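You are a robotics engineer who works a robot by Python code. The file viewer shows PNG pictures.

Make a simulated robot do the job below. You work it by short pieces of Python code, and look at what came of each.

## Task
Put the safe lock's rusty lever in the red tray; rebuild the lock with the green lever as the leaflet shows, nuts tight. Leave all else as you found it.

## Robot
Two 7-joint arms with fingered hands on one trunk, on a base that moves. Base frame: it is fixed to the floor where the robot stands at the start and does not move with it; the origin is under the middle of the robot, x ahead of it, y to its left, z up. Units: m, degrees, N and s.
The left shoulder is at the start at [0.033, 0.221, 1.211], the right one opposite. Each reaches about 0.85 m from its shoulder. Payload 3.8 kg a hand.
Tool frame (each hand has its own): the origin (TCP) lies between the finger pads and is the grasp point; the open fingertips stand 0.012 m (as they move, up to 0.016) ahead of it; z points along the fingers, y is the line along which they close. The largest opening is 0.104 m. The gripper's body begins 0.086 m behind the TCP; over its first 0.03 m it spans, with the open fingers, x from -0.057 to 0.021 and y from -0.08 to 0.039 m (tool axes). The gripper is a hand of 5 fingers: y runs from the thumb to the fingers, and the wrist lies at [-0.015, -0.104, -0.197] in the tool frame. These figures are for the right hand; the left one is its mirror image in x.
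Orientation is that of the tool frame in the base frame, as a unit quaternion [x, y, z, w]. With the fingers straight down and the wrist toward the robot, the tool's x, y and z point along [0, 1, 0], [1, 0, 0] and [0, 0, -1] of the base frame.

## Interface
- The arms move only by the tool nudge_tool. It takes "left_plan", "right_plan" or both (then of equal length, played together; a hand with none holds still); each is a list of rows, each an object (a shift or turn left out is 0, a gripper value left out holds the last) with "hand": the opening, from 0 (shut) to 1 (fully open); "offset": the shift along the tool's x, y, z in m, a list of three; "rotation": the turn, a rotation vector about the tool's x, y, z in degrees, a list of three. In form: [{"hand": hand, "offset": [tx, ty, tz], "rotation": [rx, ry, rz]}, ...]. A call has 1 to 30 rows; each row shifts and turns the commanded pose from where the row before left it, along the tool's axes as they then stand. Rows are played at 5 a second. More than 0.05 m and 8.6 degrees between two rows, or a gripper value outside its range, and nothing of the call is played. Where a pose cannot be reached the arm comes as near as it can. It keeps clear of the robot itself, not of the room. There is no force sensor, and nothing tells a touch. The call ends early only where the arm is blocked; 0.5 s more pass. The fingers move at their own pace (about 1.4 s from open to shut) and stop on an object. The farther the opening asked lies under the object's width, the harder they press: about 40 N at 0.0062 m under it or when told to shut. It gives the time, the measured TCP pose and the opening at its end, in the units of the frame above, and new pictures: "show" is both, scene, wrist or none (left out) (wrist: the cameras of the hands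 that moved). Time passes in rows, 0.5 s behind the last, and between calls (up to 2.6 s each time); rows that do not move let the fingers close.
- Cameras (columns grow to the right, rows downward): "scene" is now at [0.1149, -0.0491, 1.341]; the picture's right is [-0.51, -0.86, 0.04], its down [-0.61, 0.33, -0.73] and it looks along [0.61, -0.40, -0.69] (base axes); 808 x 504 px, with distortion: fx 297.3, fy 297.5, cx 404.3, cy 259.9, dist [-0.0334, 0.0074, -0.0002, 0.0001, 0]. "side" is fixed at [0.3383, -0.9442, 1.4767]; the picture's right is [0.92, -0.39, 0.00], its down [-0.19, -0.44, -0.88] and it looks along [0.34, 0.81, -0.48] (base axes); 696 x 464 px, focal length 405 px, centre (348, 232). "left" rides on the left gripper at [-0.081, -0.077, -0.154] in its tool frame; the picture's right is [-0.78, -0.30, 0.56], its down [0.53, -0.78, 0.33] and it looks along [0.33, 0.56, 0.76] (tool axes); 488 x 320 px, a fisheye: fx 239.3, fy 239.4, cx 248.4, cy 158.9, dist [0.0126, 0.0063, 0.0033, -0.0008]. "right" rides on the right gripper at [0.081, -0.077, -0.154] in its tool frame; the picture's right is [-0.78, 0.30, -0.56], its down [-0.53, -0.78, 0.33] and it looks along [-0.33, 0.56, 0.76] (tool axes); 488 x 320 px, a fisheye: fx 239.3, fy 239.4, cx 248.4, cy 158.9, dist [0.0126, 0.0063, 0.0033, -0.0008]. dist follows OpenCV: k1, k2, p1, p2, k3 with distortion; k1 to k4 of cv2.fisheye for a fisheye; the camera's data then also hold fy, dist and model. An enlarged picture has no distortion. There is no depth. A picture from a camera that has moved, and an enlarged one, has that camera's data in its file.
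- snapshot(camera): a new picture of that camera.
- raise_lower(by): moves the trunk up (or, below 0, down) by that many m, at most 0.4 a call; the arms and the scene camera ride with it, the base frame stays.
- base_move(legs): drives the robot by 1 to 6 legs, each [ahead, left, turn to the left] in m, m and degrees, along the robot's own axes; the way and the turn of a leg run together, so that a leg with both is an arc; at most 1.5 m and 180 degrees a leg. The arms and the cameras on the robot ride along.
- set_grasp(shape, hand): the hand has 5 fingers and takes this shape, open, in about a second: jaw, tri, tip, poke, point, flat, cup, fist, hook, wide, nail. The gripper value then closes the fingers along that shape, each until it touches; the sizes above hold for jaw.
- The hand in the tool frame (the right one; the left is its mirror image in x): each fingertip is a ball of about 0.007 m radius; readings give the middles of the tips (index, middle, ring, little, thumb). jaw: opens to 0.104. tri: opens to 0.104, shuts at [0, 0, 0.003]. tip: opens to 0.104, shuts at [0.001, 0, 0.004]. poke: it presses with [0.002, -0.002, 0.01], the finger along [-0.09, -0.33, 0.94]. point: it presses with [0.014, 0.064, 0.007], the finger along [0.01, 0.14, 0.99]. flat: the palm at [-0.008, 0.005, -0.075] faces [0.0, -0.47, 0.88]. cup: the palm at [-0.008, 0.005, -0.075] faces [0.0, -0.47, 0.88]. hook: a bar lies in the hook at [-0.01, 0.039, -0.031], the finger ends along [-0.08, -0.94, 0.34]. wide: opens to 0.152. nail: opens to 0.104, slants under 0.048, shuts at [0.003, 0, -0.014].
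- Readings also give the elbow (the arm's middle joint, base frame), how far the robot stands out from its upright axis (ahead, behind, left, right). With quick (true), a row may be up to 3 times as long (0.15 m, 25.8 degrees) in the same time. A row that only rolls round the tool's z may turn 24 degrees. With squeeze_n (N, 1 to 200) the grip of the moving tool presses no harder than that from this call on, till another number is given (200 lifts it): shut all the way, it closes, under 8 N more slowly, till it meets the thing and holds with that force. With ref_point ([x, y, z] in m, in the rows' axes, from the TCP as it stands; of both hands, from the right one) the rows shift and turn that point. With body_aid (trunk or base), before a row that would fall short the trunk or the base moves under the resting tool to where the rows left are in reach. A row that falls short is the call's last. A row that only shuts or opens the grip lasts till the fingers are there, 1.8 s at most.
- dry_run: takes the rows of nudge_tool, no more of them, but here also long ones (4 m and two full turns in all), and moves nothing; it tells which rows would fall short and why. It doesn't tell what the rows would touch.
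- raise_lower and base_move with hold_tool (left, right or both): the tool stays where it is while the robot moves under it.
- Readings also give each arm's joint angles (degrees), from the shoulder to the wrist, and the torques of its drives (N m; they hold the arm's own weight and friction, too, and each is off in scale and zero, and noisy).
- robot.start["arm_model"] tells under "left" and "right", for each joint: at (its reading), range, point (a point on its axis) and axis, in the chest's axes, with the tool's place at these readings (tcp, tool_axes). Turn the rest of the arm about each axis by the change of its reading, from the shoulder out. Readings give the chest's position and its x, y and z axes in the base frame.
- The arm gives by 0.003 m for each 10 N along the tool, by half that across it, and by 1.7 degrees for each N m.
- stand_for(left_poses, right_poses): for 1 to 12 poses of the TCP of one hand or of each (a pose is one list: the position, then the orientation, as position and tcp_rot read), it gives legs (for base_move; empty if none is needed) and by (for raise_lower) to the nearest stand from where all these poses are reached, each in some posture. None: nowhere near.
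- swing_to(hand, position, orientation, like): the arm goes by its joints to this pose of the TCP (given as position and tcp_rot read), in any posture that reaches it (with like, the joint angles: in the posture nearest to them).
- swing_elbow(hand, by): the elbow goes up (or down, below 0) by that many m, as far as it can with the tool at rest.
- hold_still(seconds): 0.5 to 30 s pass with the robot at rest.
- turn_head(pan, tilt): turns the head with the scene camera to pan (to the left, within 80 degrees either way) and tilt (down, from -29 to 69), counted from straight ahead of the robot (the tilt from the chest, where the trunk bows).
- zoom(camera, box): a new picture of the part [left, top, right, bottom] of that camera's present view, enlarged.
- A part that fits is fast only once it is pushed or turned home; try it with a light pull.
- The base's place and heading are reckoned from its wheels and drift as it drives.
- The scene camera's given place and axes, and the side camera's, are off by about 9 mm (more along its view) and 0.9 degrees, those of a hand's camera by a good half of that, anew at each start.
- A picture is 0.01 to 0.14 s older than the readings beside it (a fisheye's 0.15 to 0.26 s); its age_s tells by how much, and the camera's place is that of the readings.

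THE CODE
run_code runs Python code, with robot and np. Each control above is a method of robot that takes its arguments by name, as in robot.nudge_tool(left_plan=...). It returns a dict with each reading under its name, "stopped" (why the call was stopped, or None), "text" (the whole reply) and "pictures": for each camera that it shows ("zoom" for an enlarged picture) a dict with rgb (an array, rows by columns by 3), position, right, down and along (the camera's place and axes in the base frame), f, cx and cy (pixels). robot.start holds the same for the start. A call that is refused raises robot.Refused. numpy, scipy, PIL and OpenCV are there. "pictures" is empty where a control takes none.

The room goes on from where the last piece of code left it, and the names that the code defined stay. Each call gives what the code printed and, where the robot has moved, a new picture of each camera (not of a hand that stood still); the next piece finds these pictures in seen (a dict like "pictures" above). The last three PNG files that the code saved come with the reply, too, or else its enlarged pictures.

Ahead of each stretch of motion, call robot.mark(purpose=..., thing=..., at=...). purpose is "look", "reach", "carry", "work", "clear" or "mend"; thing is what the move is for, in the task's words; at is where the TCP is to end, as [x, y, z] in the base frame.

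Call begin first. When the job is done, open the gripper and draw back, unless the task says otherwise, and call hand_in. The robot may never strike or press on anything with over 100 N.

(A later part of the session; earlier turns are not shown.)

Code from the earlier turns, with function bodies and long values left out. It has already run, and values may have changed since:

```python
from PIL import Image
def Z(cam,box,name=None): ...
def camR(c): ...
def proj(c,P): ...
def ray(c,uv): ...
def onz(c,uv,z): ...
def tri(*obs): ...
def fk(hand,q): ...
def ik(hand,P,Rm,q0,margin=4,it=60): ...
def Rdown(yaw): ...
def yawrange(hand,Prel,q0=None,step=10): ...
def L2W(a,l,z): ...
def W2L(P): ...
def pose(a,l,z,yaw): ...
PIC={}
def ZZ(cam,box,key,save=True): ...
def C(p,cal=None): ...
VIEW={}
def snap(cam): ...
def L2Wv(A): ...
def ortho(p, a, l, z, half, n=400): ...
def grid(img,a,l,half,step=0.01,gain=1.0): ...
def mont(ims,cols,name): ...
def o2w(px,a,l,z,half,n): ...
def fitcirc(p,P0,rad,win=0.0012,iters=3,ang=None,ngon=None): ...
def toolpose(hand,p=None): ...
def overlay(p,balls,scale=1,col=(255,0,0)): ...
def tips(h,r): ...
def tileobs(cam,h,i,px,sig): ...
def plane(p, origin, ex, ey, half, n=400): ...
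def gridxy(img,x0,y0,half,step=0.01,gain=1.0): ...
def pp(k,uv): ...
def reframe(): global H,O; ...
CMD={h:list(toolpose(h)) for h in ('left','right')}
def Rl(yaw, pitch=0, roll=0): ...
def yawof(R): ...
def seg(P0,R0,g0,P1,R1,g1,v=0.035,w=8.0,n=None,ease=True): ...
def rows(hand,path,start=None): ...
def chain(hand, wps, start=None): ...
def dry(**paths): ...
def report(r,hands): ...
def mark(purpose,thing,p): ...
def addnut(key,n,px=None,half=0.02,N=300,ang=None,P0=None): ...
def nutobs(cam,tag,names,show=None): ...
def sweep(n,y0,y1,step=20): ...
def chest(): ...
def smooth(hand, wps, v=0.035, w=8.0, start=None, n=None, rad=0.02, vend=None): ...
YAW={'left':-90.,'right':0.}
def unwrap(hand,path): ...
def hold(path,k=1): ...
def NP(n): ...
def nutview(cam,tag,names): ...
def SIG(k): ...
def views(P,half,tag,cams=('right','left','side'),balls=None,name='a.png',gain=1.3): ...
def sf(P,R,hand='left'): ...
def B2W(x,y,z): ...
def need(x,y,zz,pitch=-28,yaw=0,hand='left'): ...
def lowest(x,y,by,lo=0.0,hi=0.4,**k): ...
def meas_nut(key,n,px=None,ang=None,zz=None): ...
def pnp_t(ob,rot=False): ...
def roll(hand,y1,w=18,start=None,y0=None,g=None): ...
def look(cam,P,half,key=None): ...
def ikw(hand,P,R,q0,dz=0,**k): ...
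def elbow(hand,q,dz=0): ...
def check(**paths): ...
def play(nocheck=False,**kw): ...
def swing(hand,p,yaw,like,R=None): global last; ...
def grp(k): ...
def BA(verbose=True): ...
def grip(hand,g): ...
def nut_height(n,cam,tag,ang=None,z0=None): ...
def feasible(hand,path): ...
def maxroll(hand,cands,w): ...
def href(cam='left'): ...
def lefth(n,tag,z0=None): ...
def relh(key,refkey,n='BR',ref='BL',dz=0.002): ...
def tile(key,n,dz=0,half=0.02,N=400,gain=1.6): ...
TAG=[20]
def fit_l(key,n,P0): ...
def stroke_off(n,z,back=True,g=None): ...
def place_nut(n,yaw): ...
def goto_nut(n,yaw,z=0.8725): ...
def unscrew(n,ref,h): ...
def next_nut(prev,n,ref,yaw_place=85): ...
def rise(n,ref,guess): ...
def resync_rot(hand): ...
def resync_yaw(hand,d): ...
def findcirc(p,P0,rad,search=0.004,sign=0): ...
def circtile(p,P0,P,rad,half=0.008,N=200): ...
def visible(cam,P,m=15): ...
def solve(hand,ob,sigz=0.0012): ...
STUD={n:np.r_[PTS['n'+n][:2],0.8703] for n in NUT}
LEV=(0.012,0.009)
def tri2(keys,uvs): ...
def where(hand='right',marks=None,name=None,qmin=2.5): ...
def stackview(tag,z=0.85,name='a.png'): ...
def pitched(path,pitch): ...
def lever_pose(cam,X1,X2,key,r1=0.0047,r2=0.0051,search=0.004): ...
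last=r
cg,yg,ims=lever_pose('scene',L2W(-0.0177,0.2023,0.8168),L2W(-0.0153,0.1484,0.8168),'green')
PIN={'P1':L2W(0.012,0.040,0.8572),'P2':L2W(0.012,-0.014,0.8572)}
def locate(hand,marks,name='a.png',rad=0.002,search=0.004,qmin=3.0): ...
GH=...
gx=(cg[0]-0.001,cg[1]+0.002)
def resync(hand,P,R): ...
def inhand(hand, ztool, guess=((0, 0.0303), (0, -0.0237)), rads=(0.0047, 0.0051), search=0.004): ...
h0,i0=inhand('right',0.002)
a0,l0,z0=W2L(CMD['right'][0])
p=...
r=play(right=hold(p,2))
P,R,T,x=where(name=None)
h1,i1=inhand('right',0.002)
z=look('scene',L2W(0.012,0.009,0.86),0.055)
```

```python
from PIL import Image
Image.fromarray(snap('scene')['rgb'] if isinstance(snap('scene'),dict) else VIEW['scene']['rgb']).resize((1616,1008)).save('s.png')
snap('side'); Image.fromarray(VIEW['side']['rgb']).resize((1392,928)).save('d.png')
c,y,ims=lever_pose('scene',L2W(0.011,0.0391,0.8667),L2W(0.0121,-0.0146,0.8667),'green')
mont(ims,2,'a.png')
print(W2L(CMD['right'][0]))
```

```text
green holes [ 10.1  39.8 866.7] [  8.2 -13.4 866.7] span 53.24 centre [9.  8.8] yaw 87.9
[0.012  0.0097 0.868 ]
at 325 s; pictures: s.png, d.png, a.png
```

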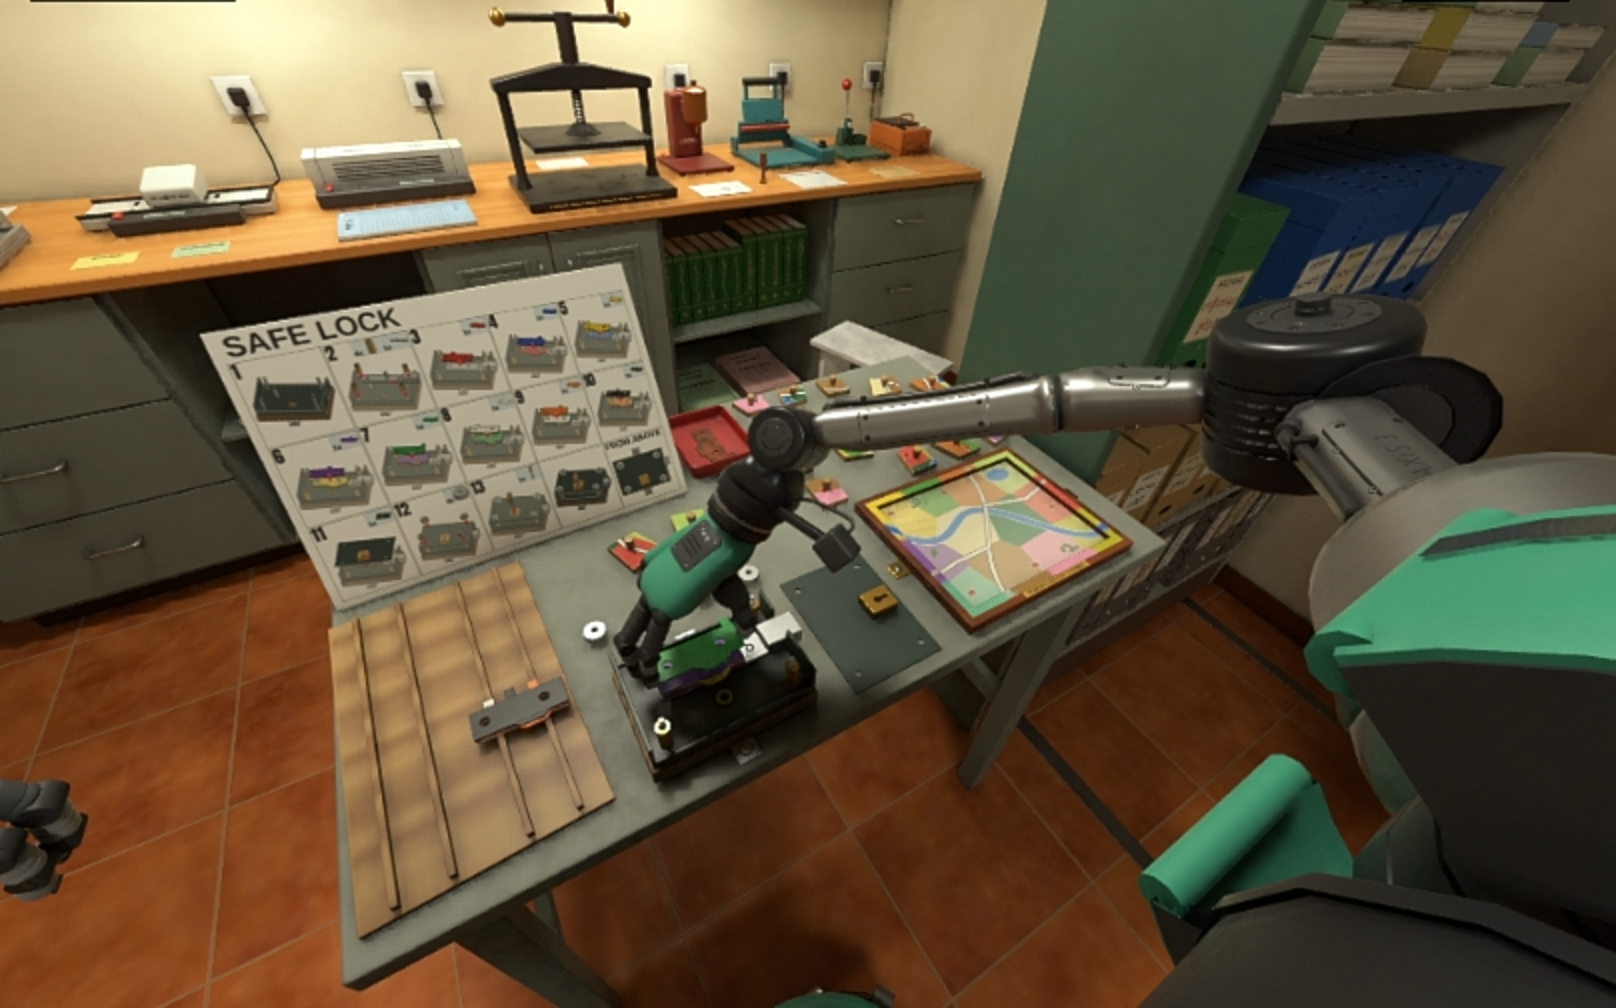

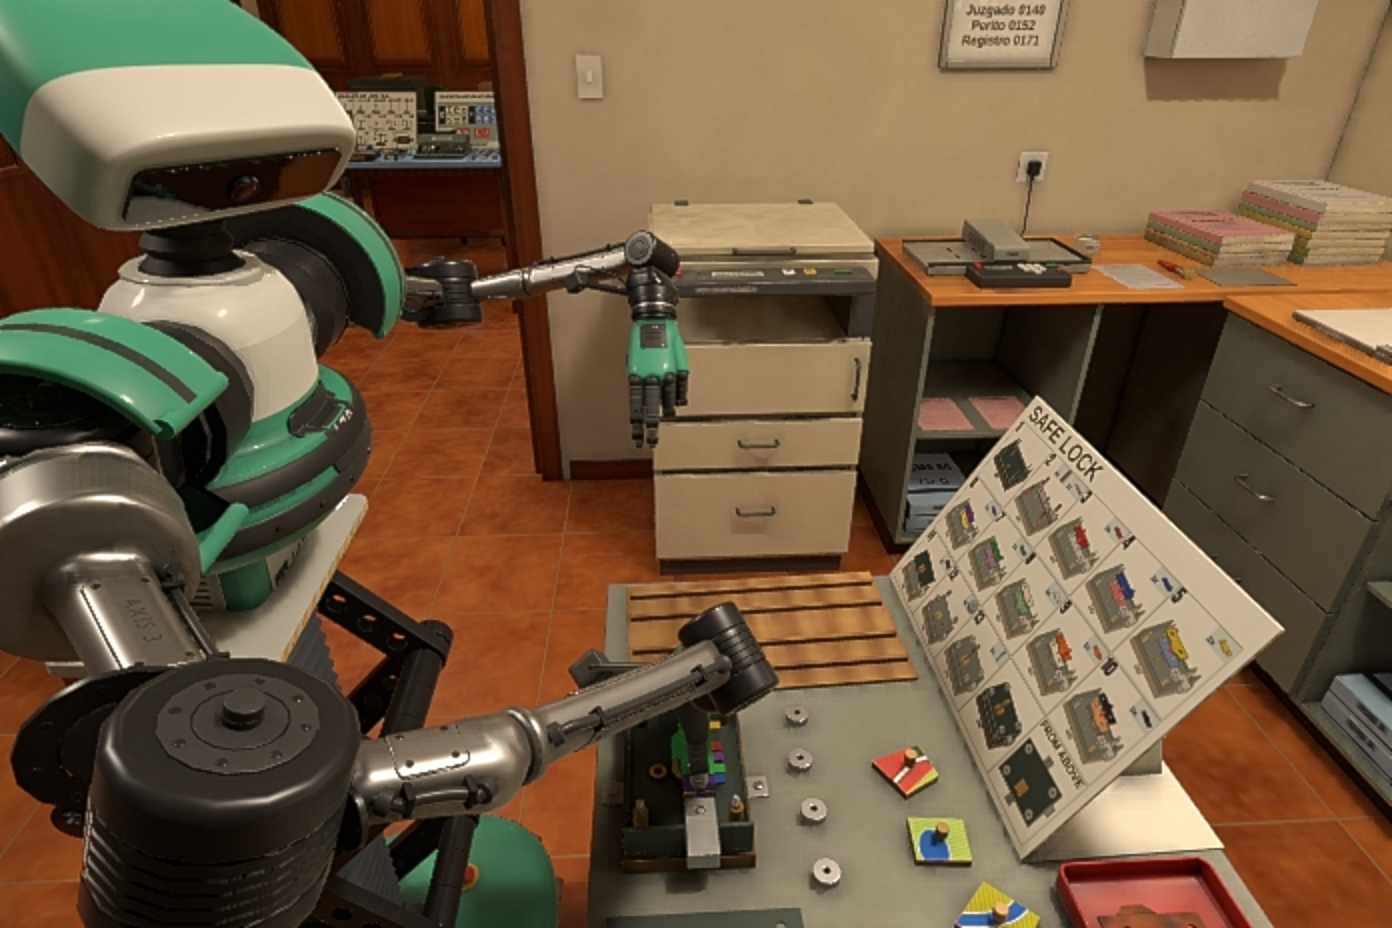

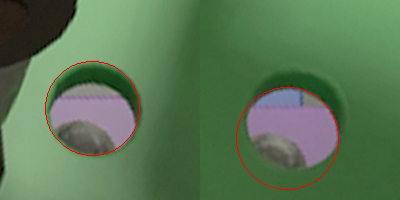

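```python
mark("carry","green lever onto the lock's pins",(0.0127,0.0104,0.8488))
p=chain('right',[dict(p=(0.0127,0.0104,0.8635),R=Rl(89.1,0.6),n=2),dict(p=(0.0127,0.0104,0.8488),v=0.004)])
r=play(right=hold(p,2)); print(r['right_fingertips'],r['right_joint torques'],r['right_gripper_width'])
where(name=None)
stackview('gr1',0.85,'a.png')
views(L2W(0.012,0.009,0.85),0.06,'gr1',cams=('right','left','scene','side'),gain=1.5,name='b.png')
```

```text
right t 327.1 at [ 14.5   8.9 848.2] yaw 89.3 err mm [ 1.8 -1.5 -0.6] deg [0.14 0.07 0.16] w 0.0841 q [84.3, 54.9, -105.0, 98.2, 116.9, -44.8, -64.1]
[[0.0094, 0.0475, 0.0035], [-0.0098, 0.0484, 0.004], [-0.0256, -0.0041, -0.0648], [-0.036, -0.0067, -0.0695], [0.0007, -0.0477, 0.0028]] [8.86, 1.14, 6.55, 0.44, 0.47, 0.63, 0.12] 0.0841
FL [ 1.8 -1.6] 3.6; BL [ 1.2 -1.6] 3.5; FR [ 2.8 -1.1] 1.9; 
data off by [-2.   0.7  0.8] true [ 12.6   9.6 849. ] true-cmd [-0.1 -0.8  0.2] res [-0.03 -0.01  0.02 -0.01]
tips [[3.8, 57.2, 846.1], [23.0, 57.9, 845.6], [11.3, -38.1, 845.6]]
at 327 s; pictures: scene, right, side, a.png, b.png
```

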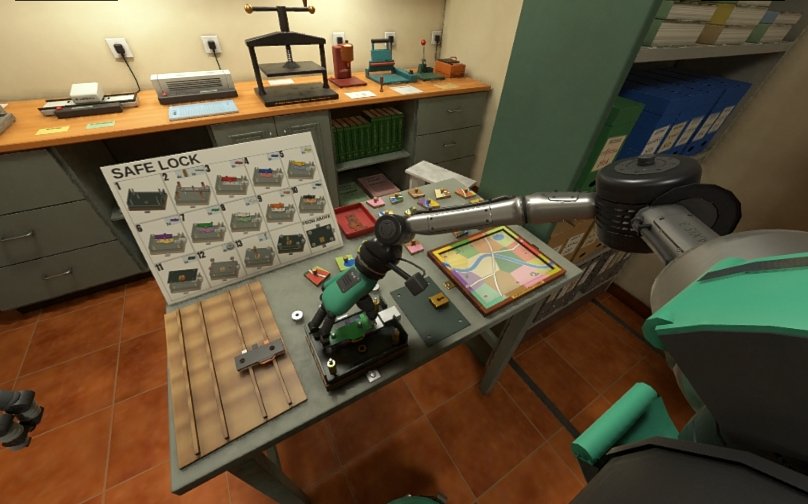

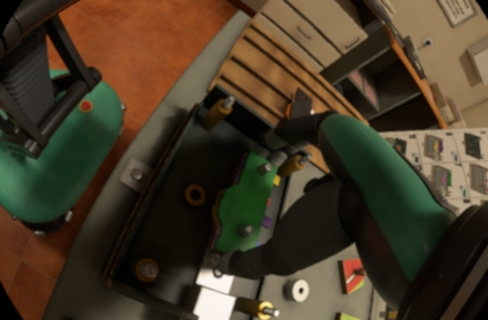

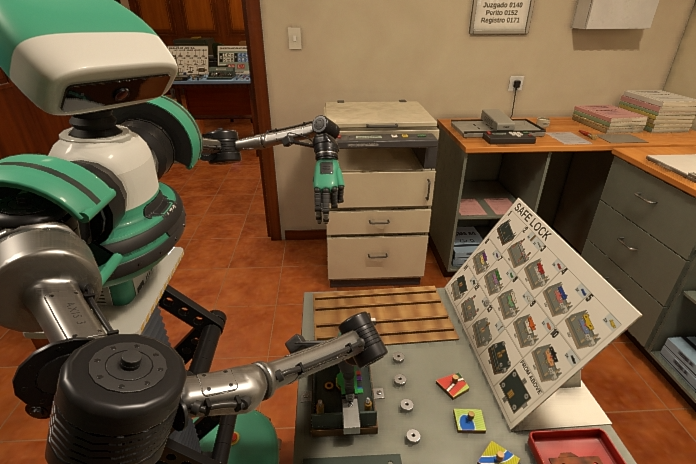

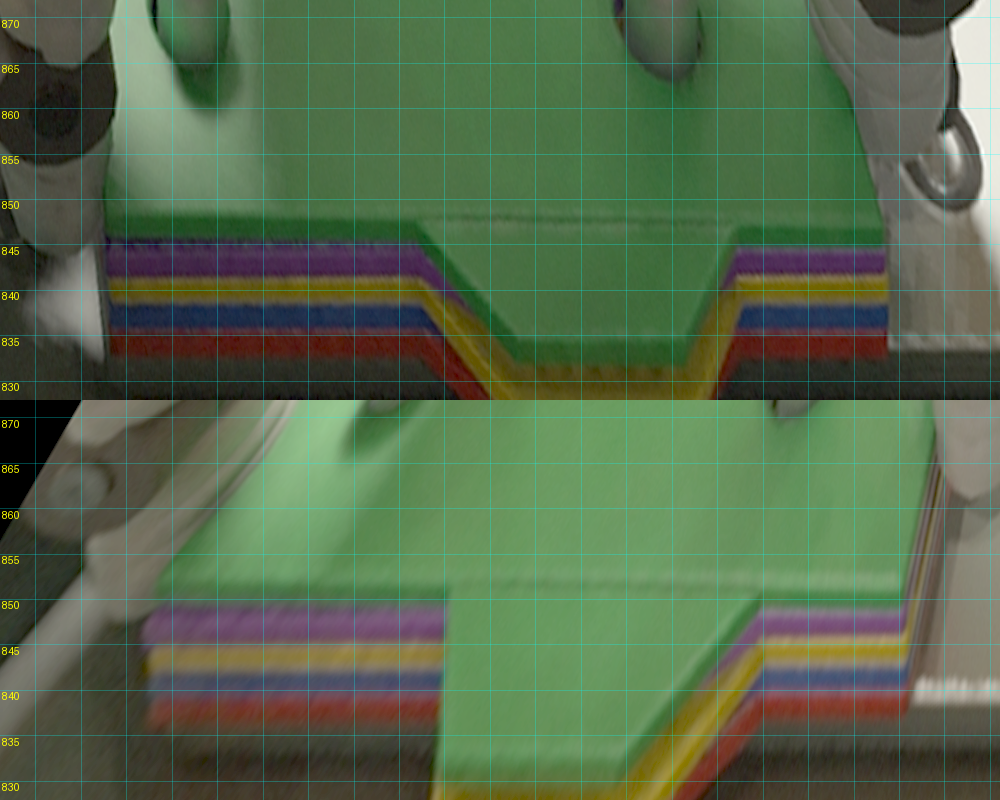

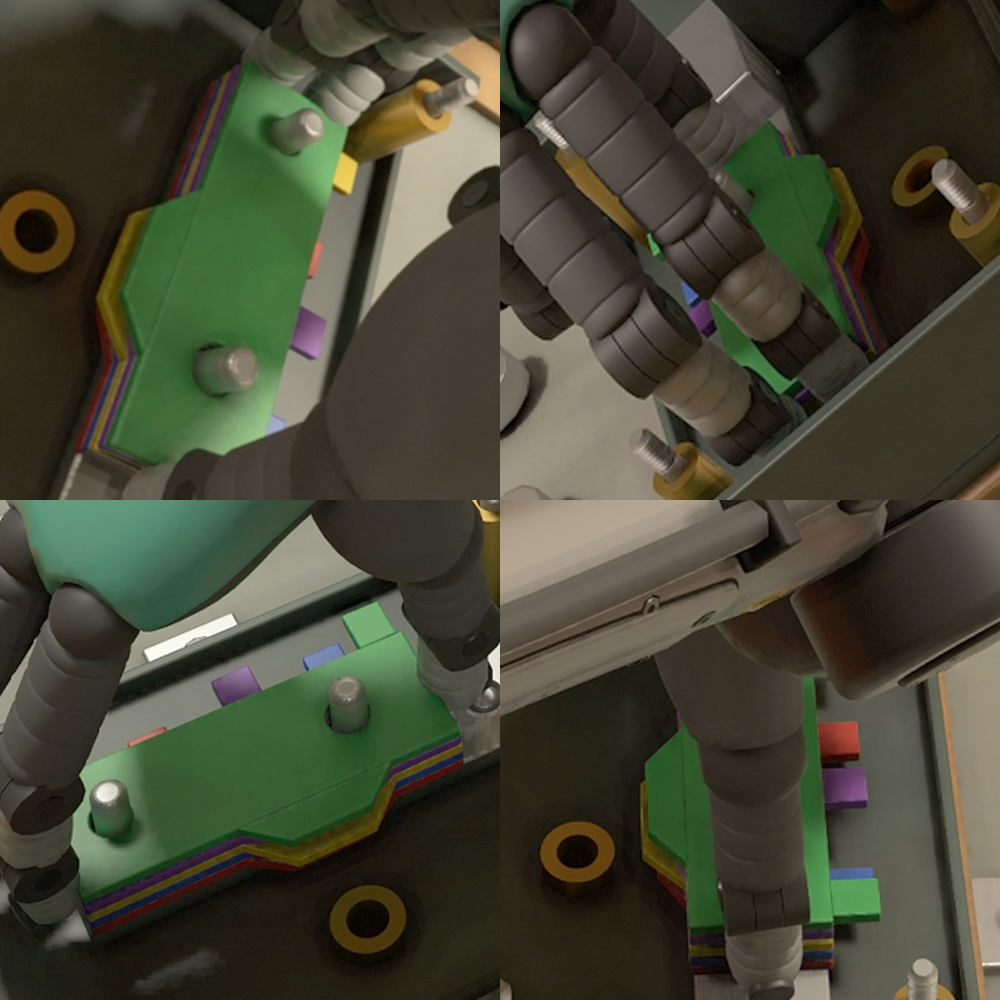

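```python
mark("clear","green lever",(0.0127,0.0104,0.89))
play(quiet=True,right=grip('right',0.89))
mark("reach","the white, orange and black levers",(0.0615,0.1745,0.837))
p=pitched(smooth('right',[((0.0127,0.0104,0.868),None,None,0.012),((0.0127,0.0104,0.895),None,None),((0.0615,0.1745,0.895),90.6,0.92),((0.0615,0.1745,0.837),90.6,0.92,0.025)]),0.6)
r=play(right=hold(p,2))
stackview('gr2',0.85,'b.png')
c,y,ims=lever_pose('scene',GH['t1'][0],GH['t2'][0],'triple')
P,R,T,x=where(marks={'t1':GH['t1'],'t2':GH['t2'],**STUD},name='a.png')
print(yawof(R))
```

```text
right t 331.4 at [ 61.5 171.7 836.5] yaw 90.8 err mm [ 0.  -2.8 -0.5] deg [-0.12  0.23  0.19] w 0.0951 q [83.9, 24.9, -104.6, 78.0, 115.9, -42.0, -53.9]
Traceback (most recent call last):
  File "code86", line 7, in <module>
    stackview('gr2',0.85,'b.png')
    ~~~~~~~~~^^^^^^^^^^^^^^^^^^^^
  File "code67", line 8, in stackview
    p=look('scene',L2W(0.012,0.009,z),0.052,f'{tag}_scene'); q=look('right',L2W(0.012,0.009,z),0.05,f'{tag}_right')
                                                               ~~~~^^^^^^^^^^^^^^^^^^^^^^^^^^^^^^^^^^^^^^^^^^^^^^^^
  File "code40", line 11, in look
    z=_look(cam,P,half,key); z['t']=last['time']
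  File "code12", line 18, in look
    z=robot.zoom(camera=cam,box=[int(round(x)) for x in b])['pictures']['zoom']; z['cam']=cam
      ~~~~~~~~~~^^^^^^^^^^^^^^^^^^^^^^^^^^^^^^^^^^^^^^^^^^^
Refused: 335 is not a number from 0 to 320
at 331 s; pictures: scene, right, side, 1242_zoom.png
```

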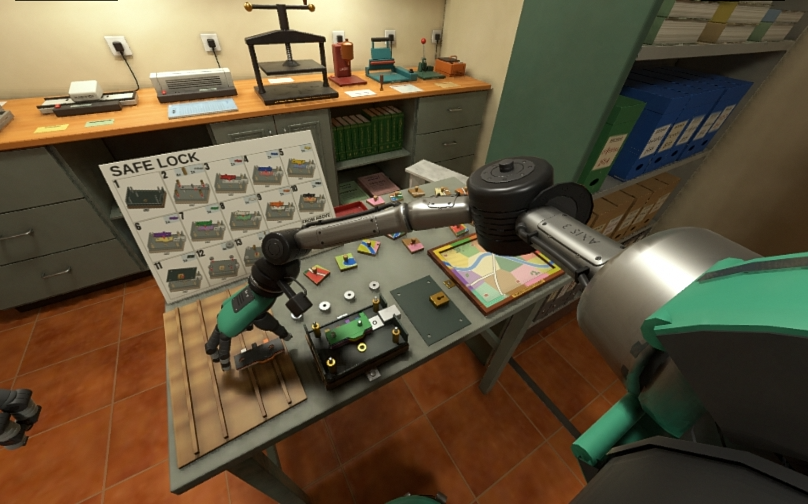

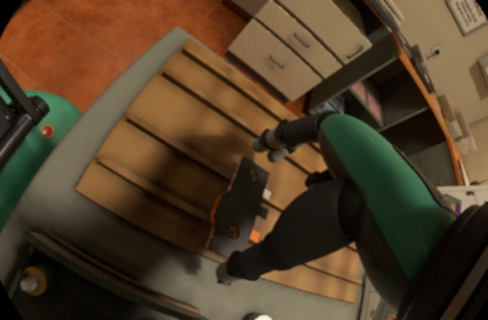

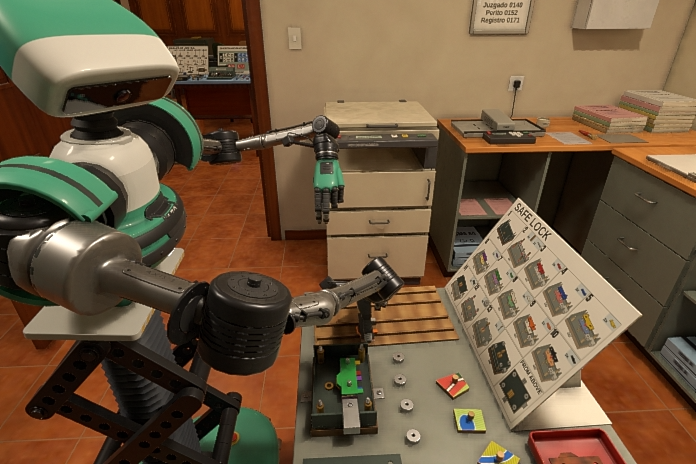

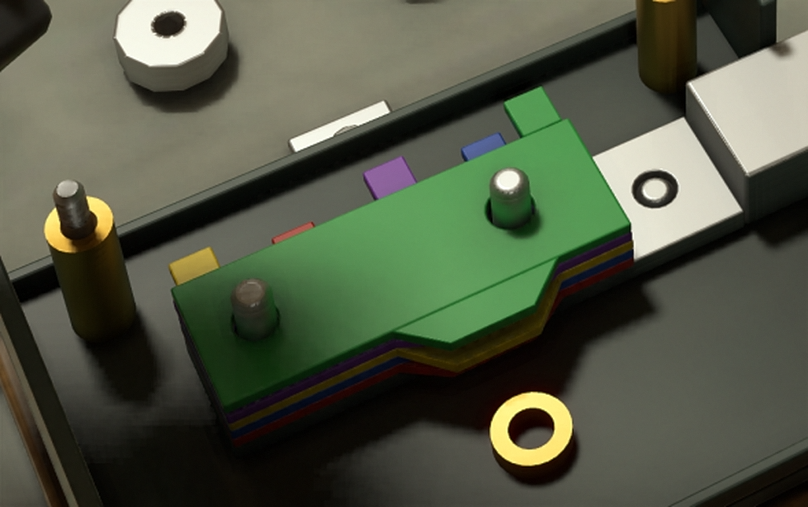

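```python
p=PIC['gr2_scene']
im1=gridxy(plane(p,(-0.003,0.009,0.85),(0,-1,0),(0,0,1),0.055,1000),-0.009,0.85,0.055,0.005,gain=1.9)[300:700]
mont([im1],1,'b.png')
P,R,T,x=where(marks={'t1':GH['t1'],'t2':GH['t2'],'FL':STUD['FL'],'BL':STUD['BL']},name='a.png')
print(yawof(R))
views(L2W(0.0615,0.1723,0.825),0.065,'tr0',cams=('right','left','scene','side'),gain=1.6,name='c.png')
```

```text
t1 [ 0.7 -1.1] 2.5; t2 [ 0.8 -1.1] 3.1; FL [ 1.4 -0.6] 2.6; 
data off by [-1.2  0.8  0.8] true [ 60.3 172.5 837.3] true-cmd [-1.2 -2.   0.3] res [ 0.05  0.23  0.01 -0.09 -0.03 -0.03]
tips [[51.4, 226.5, 833.6], [68.8, 227.5, 833.7], [61.4, 117.1, 833.3]]
90.78545061033952
at 331 s; pictures: b.png, a.png, c.png
```

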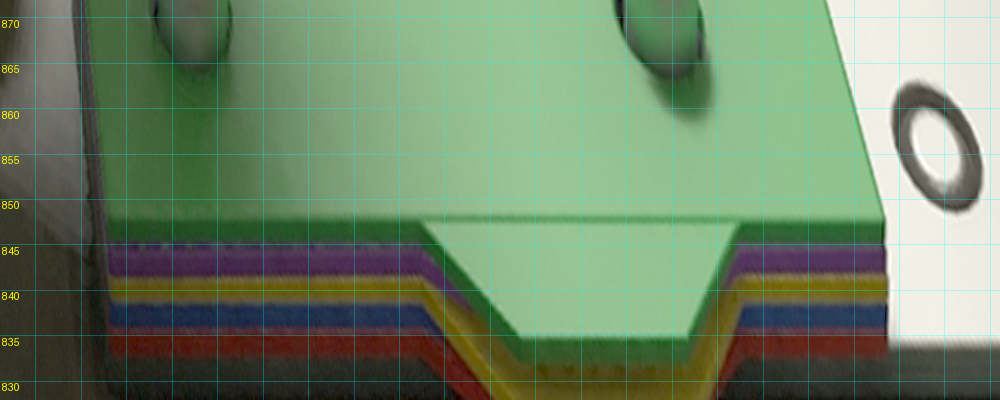

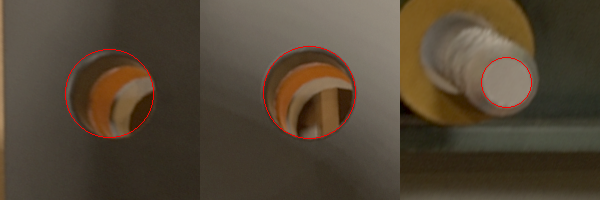

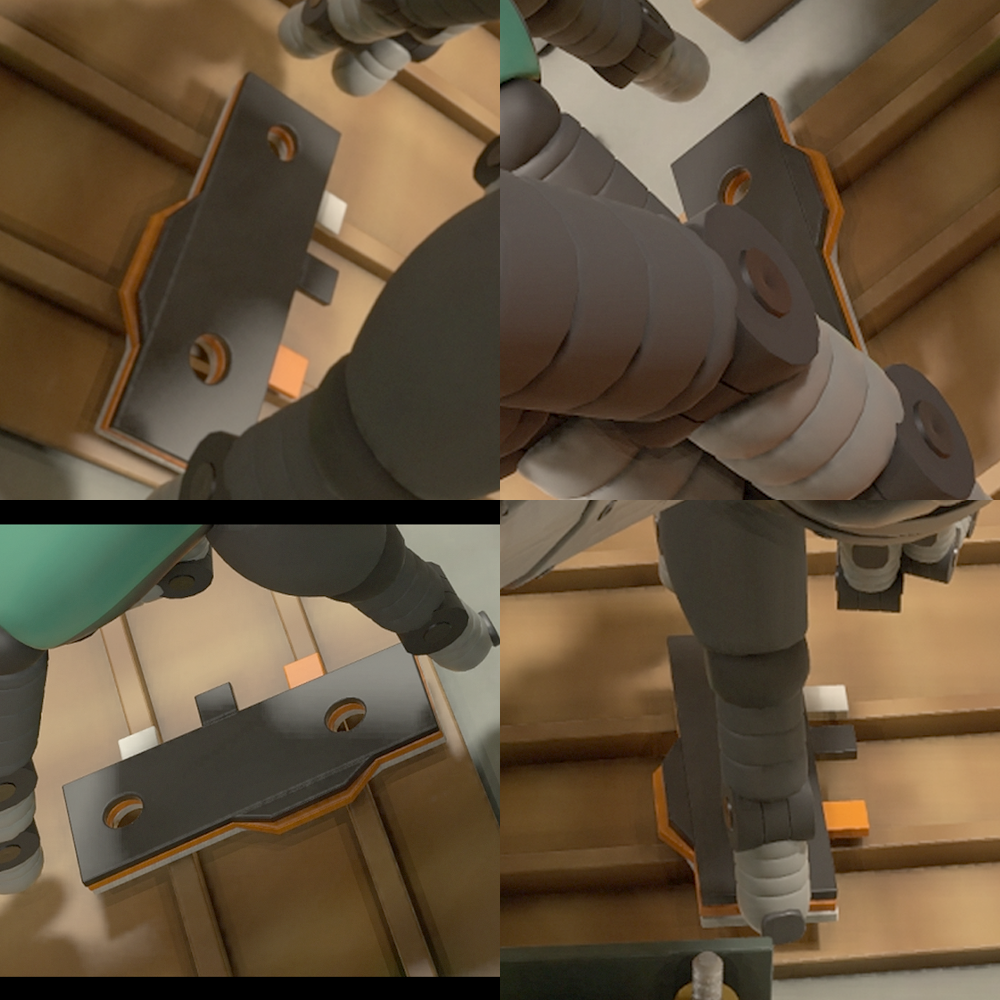

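```python
import linecache
ks=[k for k in linecache.cache if str(k).startswith('code')]
print(len(ks))
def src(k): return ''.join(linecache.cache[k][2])
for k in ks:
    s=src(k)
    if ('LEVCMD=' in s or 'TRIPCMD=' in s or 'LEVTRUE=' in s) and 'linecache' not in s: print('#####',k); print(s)
```

```text
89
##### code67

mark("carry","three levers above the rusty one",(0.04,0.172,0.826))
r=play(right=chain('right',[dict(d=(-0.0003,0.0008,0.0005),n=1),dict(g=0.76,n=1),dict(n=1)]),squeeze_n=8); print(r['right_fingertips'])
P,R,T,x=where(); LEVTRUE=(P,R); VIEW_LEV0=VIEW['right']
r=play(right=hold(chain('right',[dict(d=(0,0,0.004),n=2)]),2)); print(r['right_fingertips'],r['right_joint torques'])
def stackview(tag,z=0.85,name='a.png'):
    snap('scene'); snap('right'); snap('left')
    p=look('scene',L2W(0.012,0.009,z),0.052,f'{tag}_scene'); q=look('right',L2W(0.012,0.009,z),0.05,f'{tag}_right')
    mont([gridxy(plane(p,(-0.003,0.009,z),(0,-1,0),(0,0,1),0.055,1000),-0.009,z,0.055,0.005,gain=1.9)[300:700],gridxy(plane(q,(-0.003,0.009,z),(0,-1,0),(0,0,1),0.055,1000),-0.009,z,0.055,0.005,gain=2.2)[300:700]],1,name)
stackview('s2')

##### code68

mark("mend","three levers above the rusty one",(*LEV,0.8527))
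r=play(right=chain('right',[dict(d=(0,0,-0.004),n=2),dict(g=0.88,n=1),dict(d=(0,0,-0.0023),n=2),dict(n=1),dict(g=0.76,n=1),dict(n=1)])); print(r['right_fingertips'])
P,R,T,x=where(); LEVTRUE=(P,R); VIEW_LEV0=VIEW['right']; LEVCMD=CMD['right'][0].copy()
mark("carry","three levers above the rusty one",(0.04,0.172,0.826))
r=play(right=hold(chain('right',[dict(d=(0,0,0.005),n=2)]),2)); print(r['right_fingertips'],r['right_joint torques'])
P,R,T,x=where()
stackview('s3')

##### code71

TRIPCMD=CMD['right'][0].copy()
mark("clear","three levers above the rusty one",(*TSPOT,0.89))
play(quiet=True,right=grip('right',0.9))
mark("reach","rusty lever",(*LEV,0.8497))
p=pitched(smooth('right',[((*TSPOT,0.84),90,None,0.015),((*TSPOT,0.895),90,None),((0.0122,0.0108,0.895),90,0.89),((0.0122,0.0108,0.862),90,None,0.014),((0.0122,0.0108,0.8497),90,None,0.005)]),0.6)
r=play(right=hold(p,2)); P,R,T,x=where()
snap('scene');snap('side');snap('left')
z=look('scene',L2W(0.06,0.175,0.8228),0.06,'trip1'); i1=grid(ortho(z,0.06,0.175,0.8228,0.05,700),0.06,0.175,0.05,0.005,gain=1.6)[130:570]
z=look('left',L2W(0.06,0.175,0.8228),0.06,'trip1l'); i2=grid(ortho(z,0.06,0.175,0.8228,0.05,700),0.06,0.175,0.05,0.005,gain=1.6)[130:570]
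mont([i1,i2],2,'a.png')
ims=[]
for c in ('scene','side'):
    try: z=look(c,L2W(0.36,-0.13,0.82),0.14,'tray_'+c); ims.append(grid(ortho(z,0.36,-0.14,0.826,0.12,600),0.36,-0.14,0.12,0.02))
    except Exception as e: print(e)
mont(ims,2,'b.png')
at 331 s; pictures: none, as the robot has not moved
```

```python
mark("reach","the white, orange and black levers",(0.0627,0.175,0.819))
p=chain('right',[dict(p=(0.0627,0.175,0.8189),v=0.006),dict(n=1),dict(g=0.76,n=1),dict(n=1)])
r=play(right=p,squeeze_n=8); print(r['right_fingertips'])
P,R,T,x=where(marks={'t1':GH['t1'],'t2':GH['t2'],'FL':STUD['FL']},name='b.png',qmin=2.0)
views(L2W(0.0615,0.1723,0.82),0.06,'tr1',cams=('right','left','scene','side'),gain=1.6,name='c.png')
```

```text
right t 334.0 at [ 62.3 173.8 816.9] yaw 90.8 err mm [-0.4 -1.2 -2. ] deg [-0.06  0.2   0.18] w 0.0851 q [81.4, 23.7, -104.3, 75.6, 115.4, -41.2, -55.5]
[[0.0086, 0.0478, 0.005], [-0.0092, 0.0483, 0.0052], [-0.0237, -0.0071, -0.0628], [-0.0354, -0.0074, -0.0678], [0.0004, -0.0486, 0.0043]]
t1 [0.7 0.5] 2.5; t2 [1.5 1. ] 2.5; 
data off by [-1.  -0.8 -0. ] true [ 61.2 173.  816.9] true-cmd [-1.5 -2.  -2. ] res [ 0.37  0.01 -0.5  -0.01]
tips [[52.0, 220.7, 812.3], [69.8, 221.5, 812.0], [61.5, 124.4, 812.2]]
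at 334 s; pictures: scene, right, side, b.png, c.png
```

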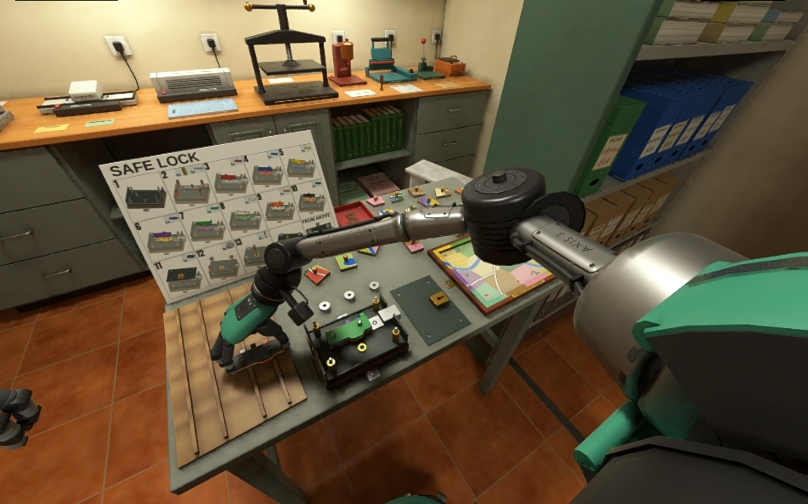

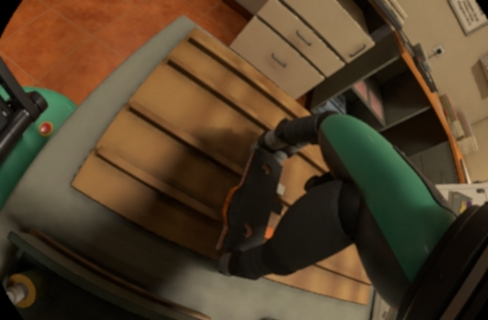

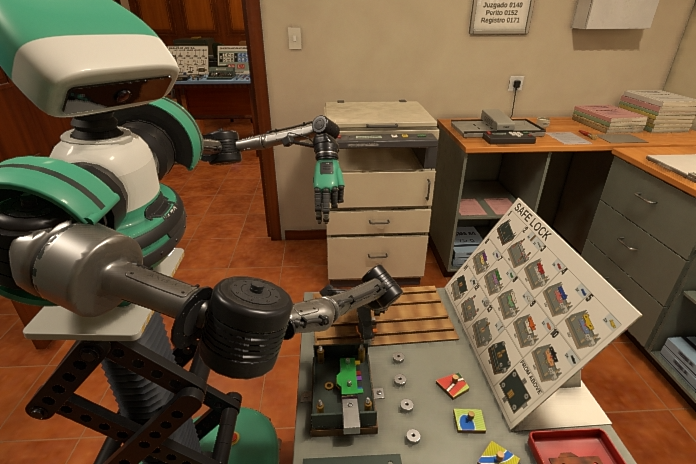

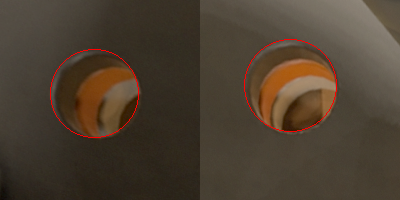

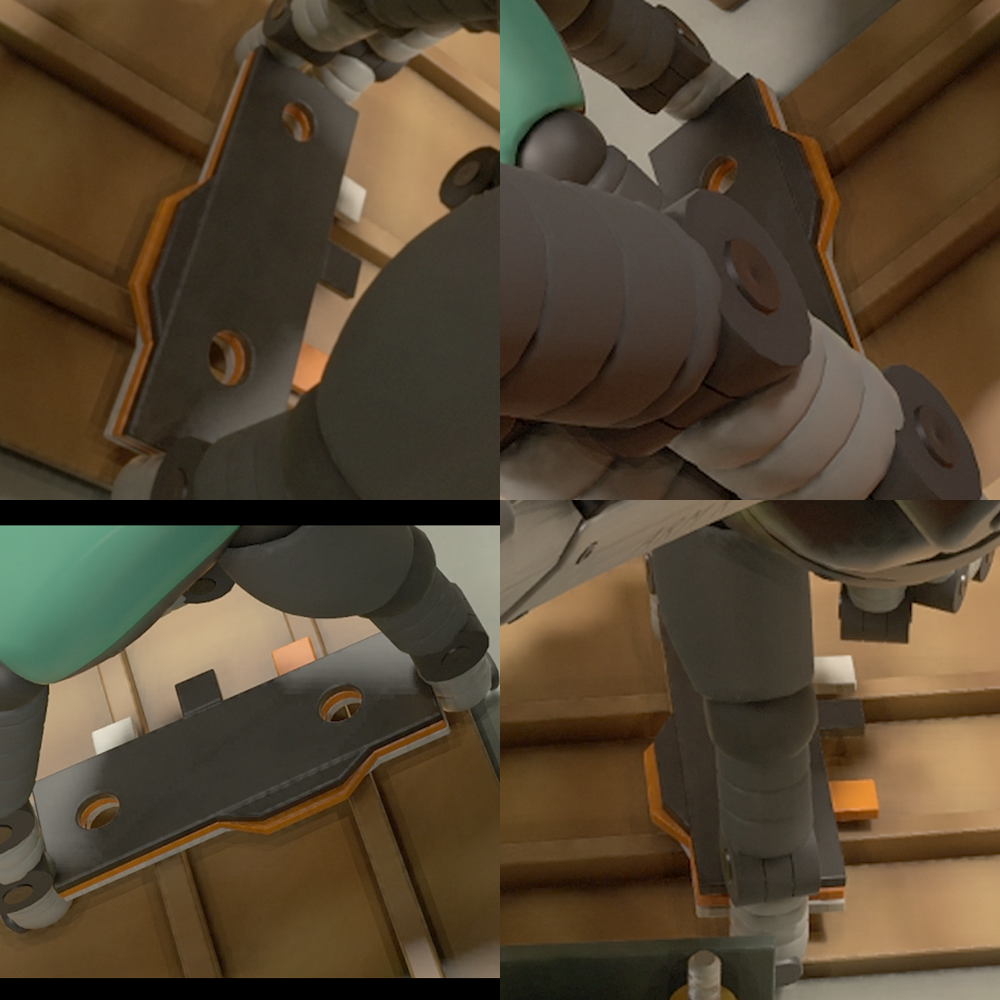

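```python
def tripview(tag,a0,l0,z,name='a.png'):
    snap('scene')
    p=look('scene',L2W(a0,l0,z),0.062,f'{tag}_scene')
    return gridxy(plane(p,(a0-0.015,l0,z),(0,-1,0),(0,0,1),0.065,1200),-l0,z,0.065,0.005,gain=1.9)[400:800]
i1=tripview('tr1b',0.0615,0.1723,0.82)
p=PIC['tr0_scene']; i0=gridxy(plane(p,(0.0465,0.1723,0.82),(0,-1,0),(0,0,1),0.065,1200),-0.1723,0.82,0.065,0.005,gain=1.9)[400:800]
mont([i0,i1],1,'a.png')
c,y,ims=lever_pose('scene',GH['t1'][0],GH['t2'][0],'triple',search=0.003); mont(ims,2,'b.png')
```

```text
triple holes [ 60.4 205.2 822.8] [ 62.4 151.1 822.8] span 54.14 centre [ 61.6 174.2] yaw 92.07
at 334 s; pictures: a.png, b.png
```

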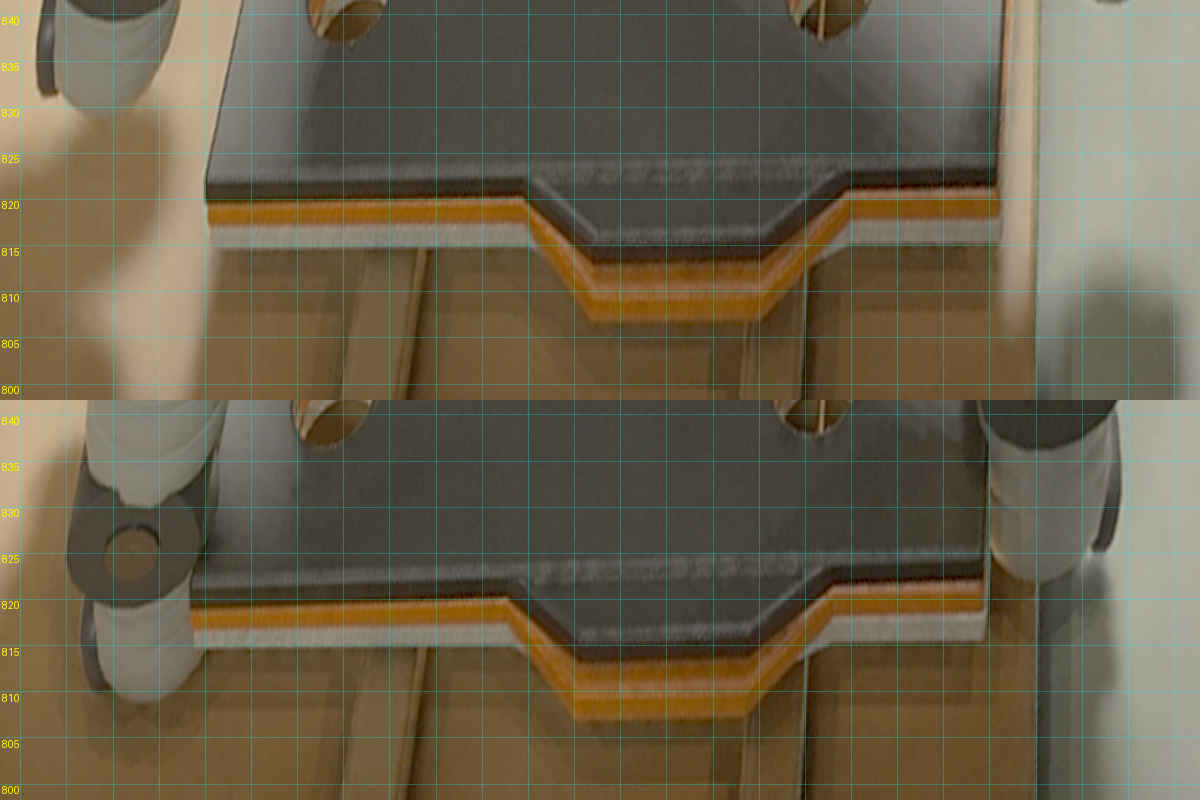

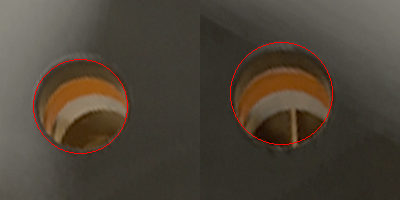

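```python
mark("carry","the white, orange and black levers back onto the pins",(0.012,0.0097,0.853))
r=play(right=hold(chain('right',[dict(d=(0,0,0.010),v=0.005)]),2)); print(r['right_fingertips'])
i1=tripview('tr2',0.0615,0.1723,0.83); mont([i1],1,'a.png')
views(L2W(0.0615,0.1723,0.83),0.06,'tr2',cams=('right','left','scene','side'),gain=1.6,name='c.png')
```

```text
right t 335.1 at [ 62.3 173.8 828.1] yaw 90.9 err mm [-0.4 -1.2 -0.8] deg [-0.09  0.15  0.31] w 0.0851 q [82.3, 24.1, -103.9, 76.4, 115.2, -42.0, -54.6]
[[0.0086, 0.0478, 0.005], [-0.0092, 0.0483, 0.0052], [-0.0249, -0.0052, -0.0657], [-0.0373, -0.0057, -0.0699], [0.0018, -0.0493, 0.0037]]
at 335 s; pictures: scene, right, side, a.png, c.png
```

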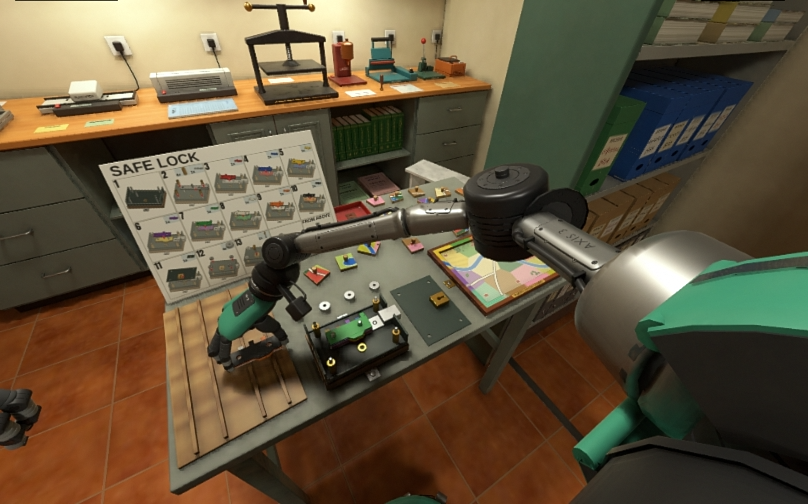

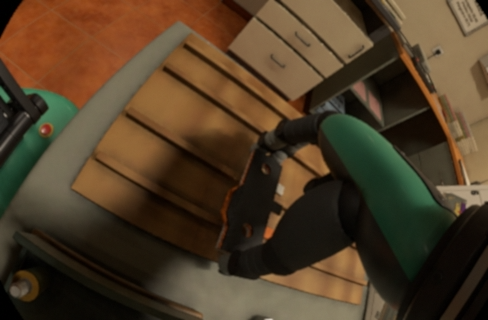

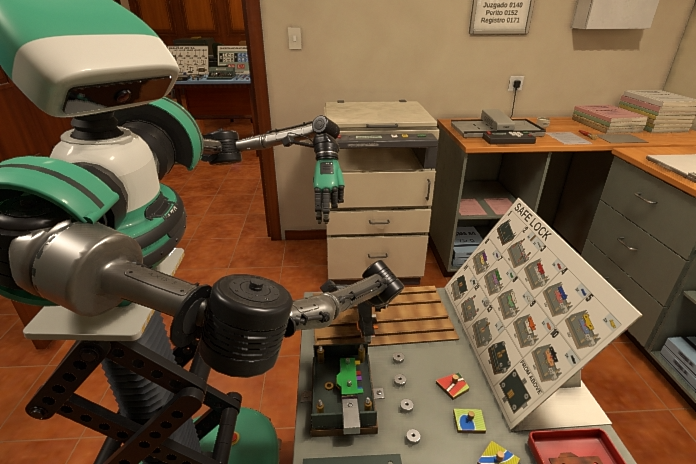

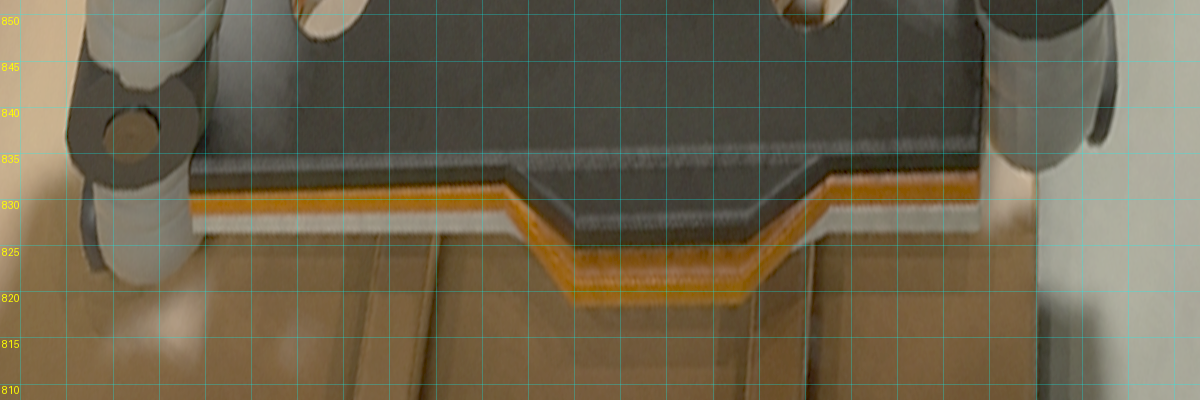

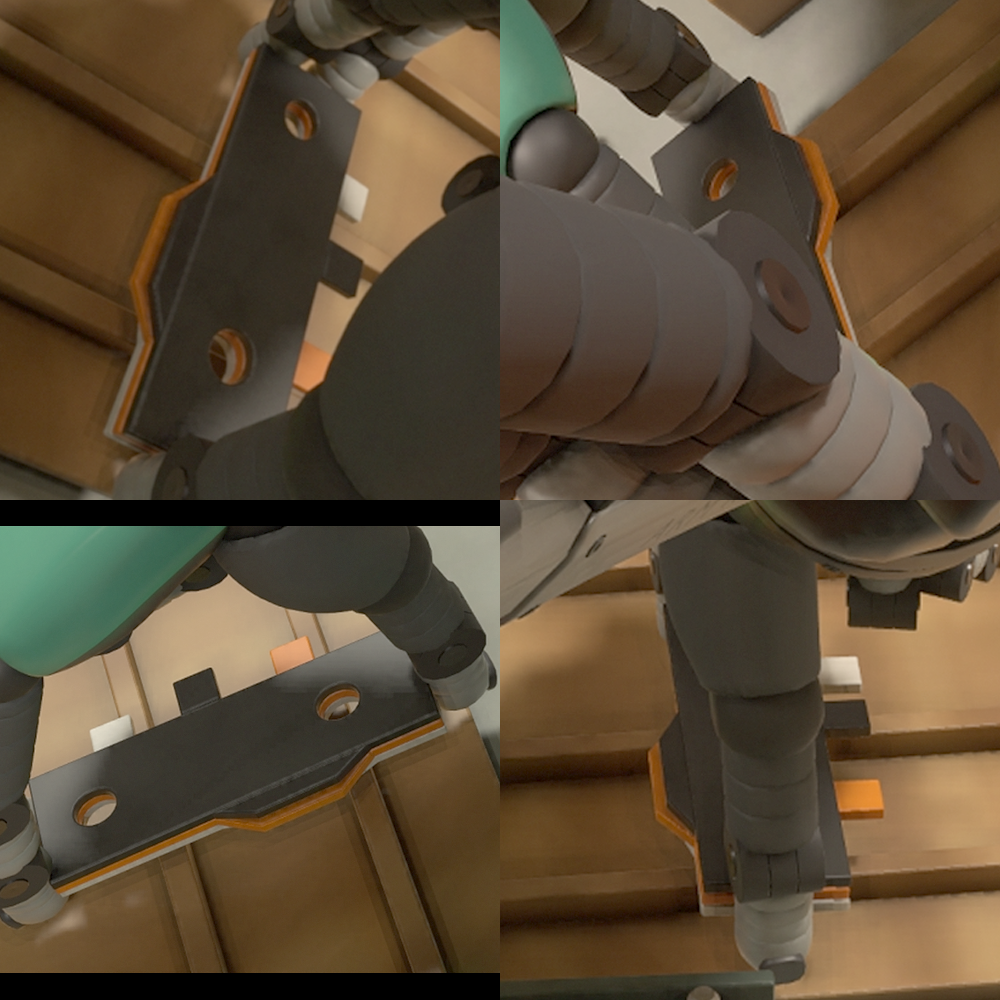

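```python
a,l,z=W2L(CMD['right'][0])
p=pitched(smooth('right',[((a,l,0.895),90.6,None,0.025),((0.0118,0.0092,0.895),89.1,None,0.028),((0.0118,0.0092,0.867),89.1,None,0.012)]),0.6)
r=play(right=hold(p,2)); print(r['right_fingertips'])
P,R,T,x=where(name=None); print(yawof(R))
Hh,ims=inhand('right',-0.0054,guess=((0,0.032),(0,-0.022)))
print([np.round(W2L(P+R@h)*1000,1) for h in Hh])
c,y,ims2=lever_pose('scene',P+R@Hh[0],P+R@Hh[1],'triple',search=0.002) if snap('scene') is not None or True else None
mont(ims+ims2,4,'b.png')
i1=tripview('tr3',0.012,0.009,0.858); mont([i1],1,'a.png')
views(L2W(0.012,0.009,0.86),0.06,'tr3',cams=('right','left','scene','side'),gain=1.6,name='c.png')
```

```text
right t 338.2 at [ 10.9   6.9 865.9] yaw 89.0 err mm [-0.9 -2.3 -1.1] deg [ 0.04  0.04 -0.07] w 0.0851 q [87.4, 56.5, -105.9, 100.6, 117.1, -45.8, -62.4]
[[0.0086, 0.0478, 0.005], [-0.0092, 0.0483, 0.0052], [-0.0249, -0.0046, -0.0655], [-0.0373, -0.0057, -0.0699], [0.0004, -0.0492, 0.0042]]
FL [-0.2 -2.3] 3.9; BL [-1.7 -2.6] 3.9; FR [ 0.3 -0.5] 2.0; 
data off by [-0.2  0.4  2.3] true [ 10.7   7.3 868.1] true-cmd [-1.1 -1.9  1.1] res [-0.07  0.06  0.09 -0.07]
tips [[2.9, 55.3, 863.7], [20.7, 55.5, 863.5], [9.5, -41.8, 863.4]]
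89.02900977094004
holes in hand [[0.15, 29.67, -5.4], [-1.13, -23.18, -5.4]] span 52.86
[array([ 11.1,  36.9, 873.9]), array([ 11.5, -16. , 873.3])]
triple holes [ 10.6  38.4 873.9] [ 11.1 -15.5 873.3] span 53.85 centre [10.9  7.4] yaw 90.56
at 338 s; pictures: scene, right, side, b.png, a.png, c.png
```

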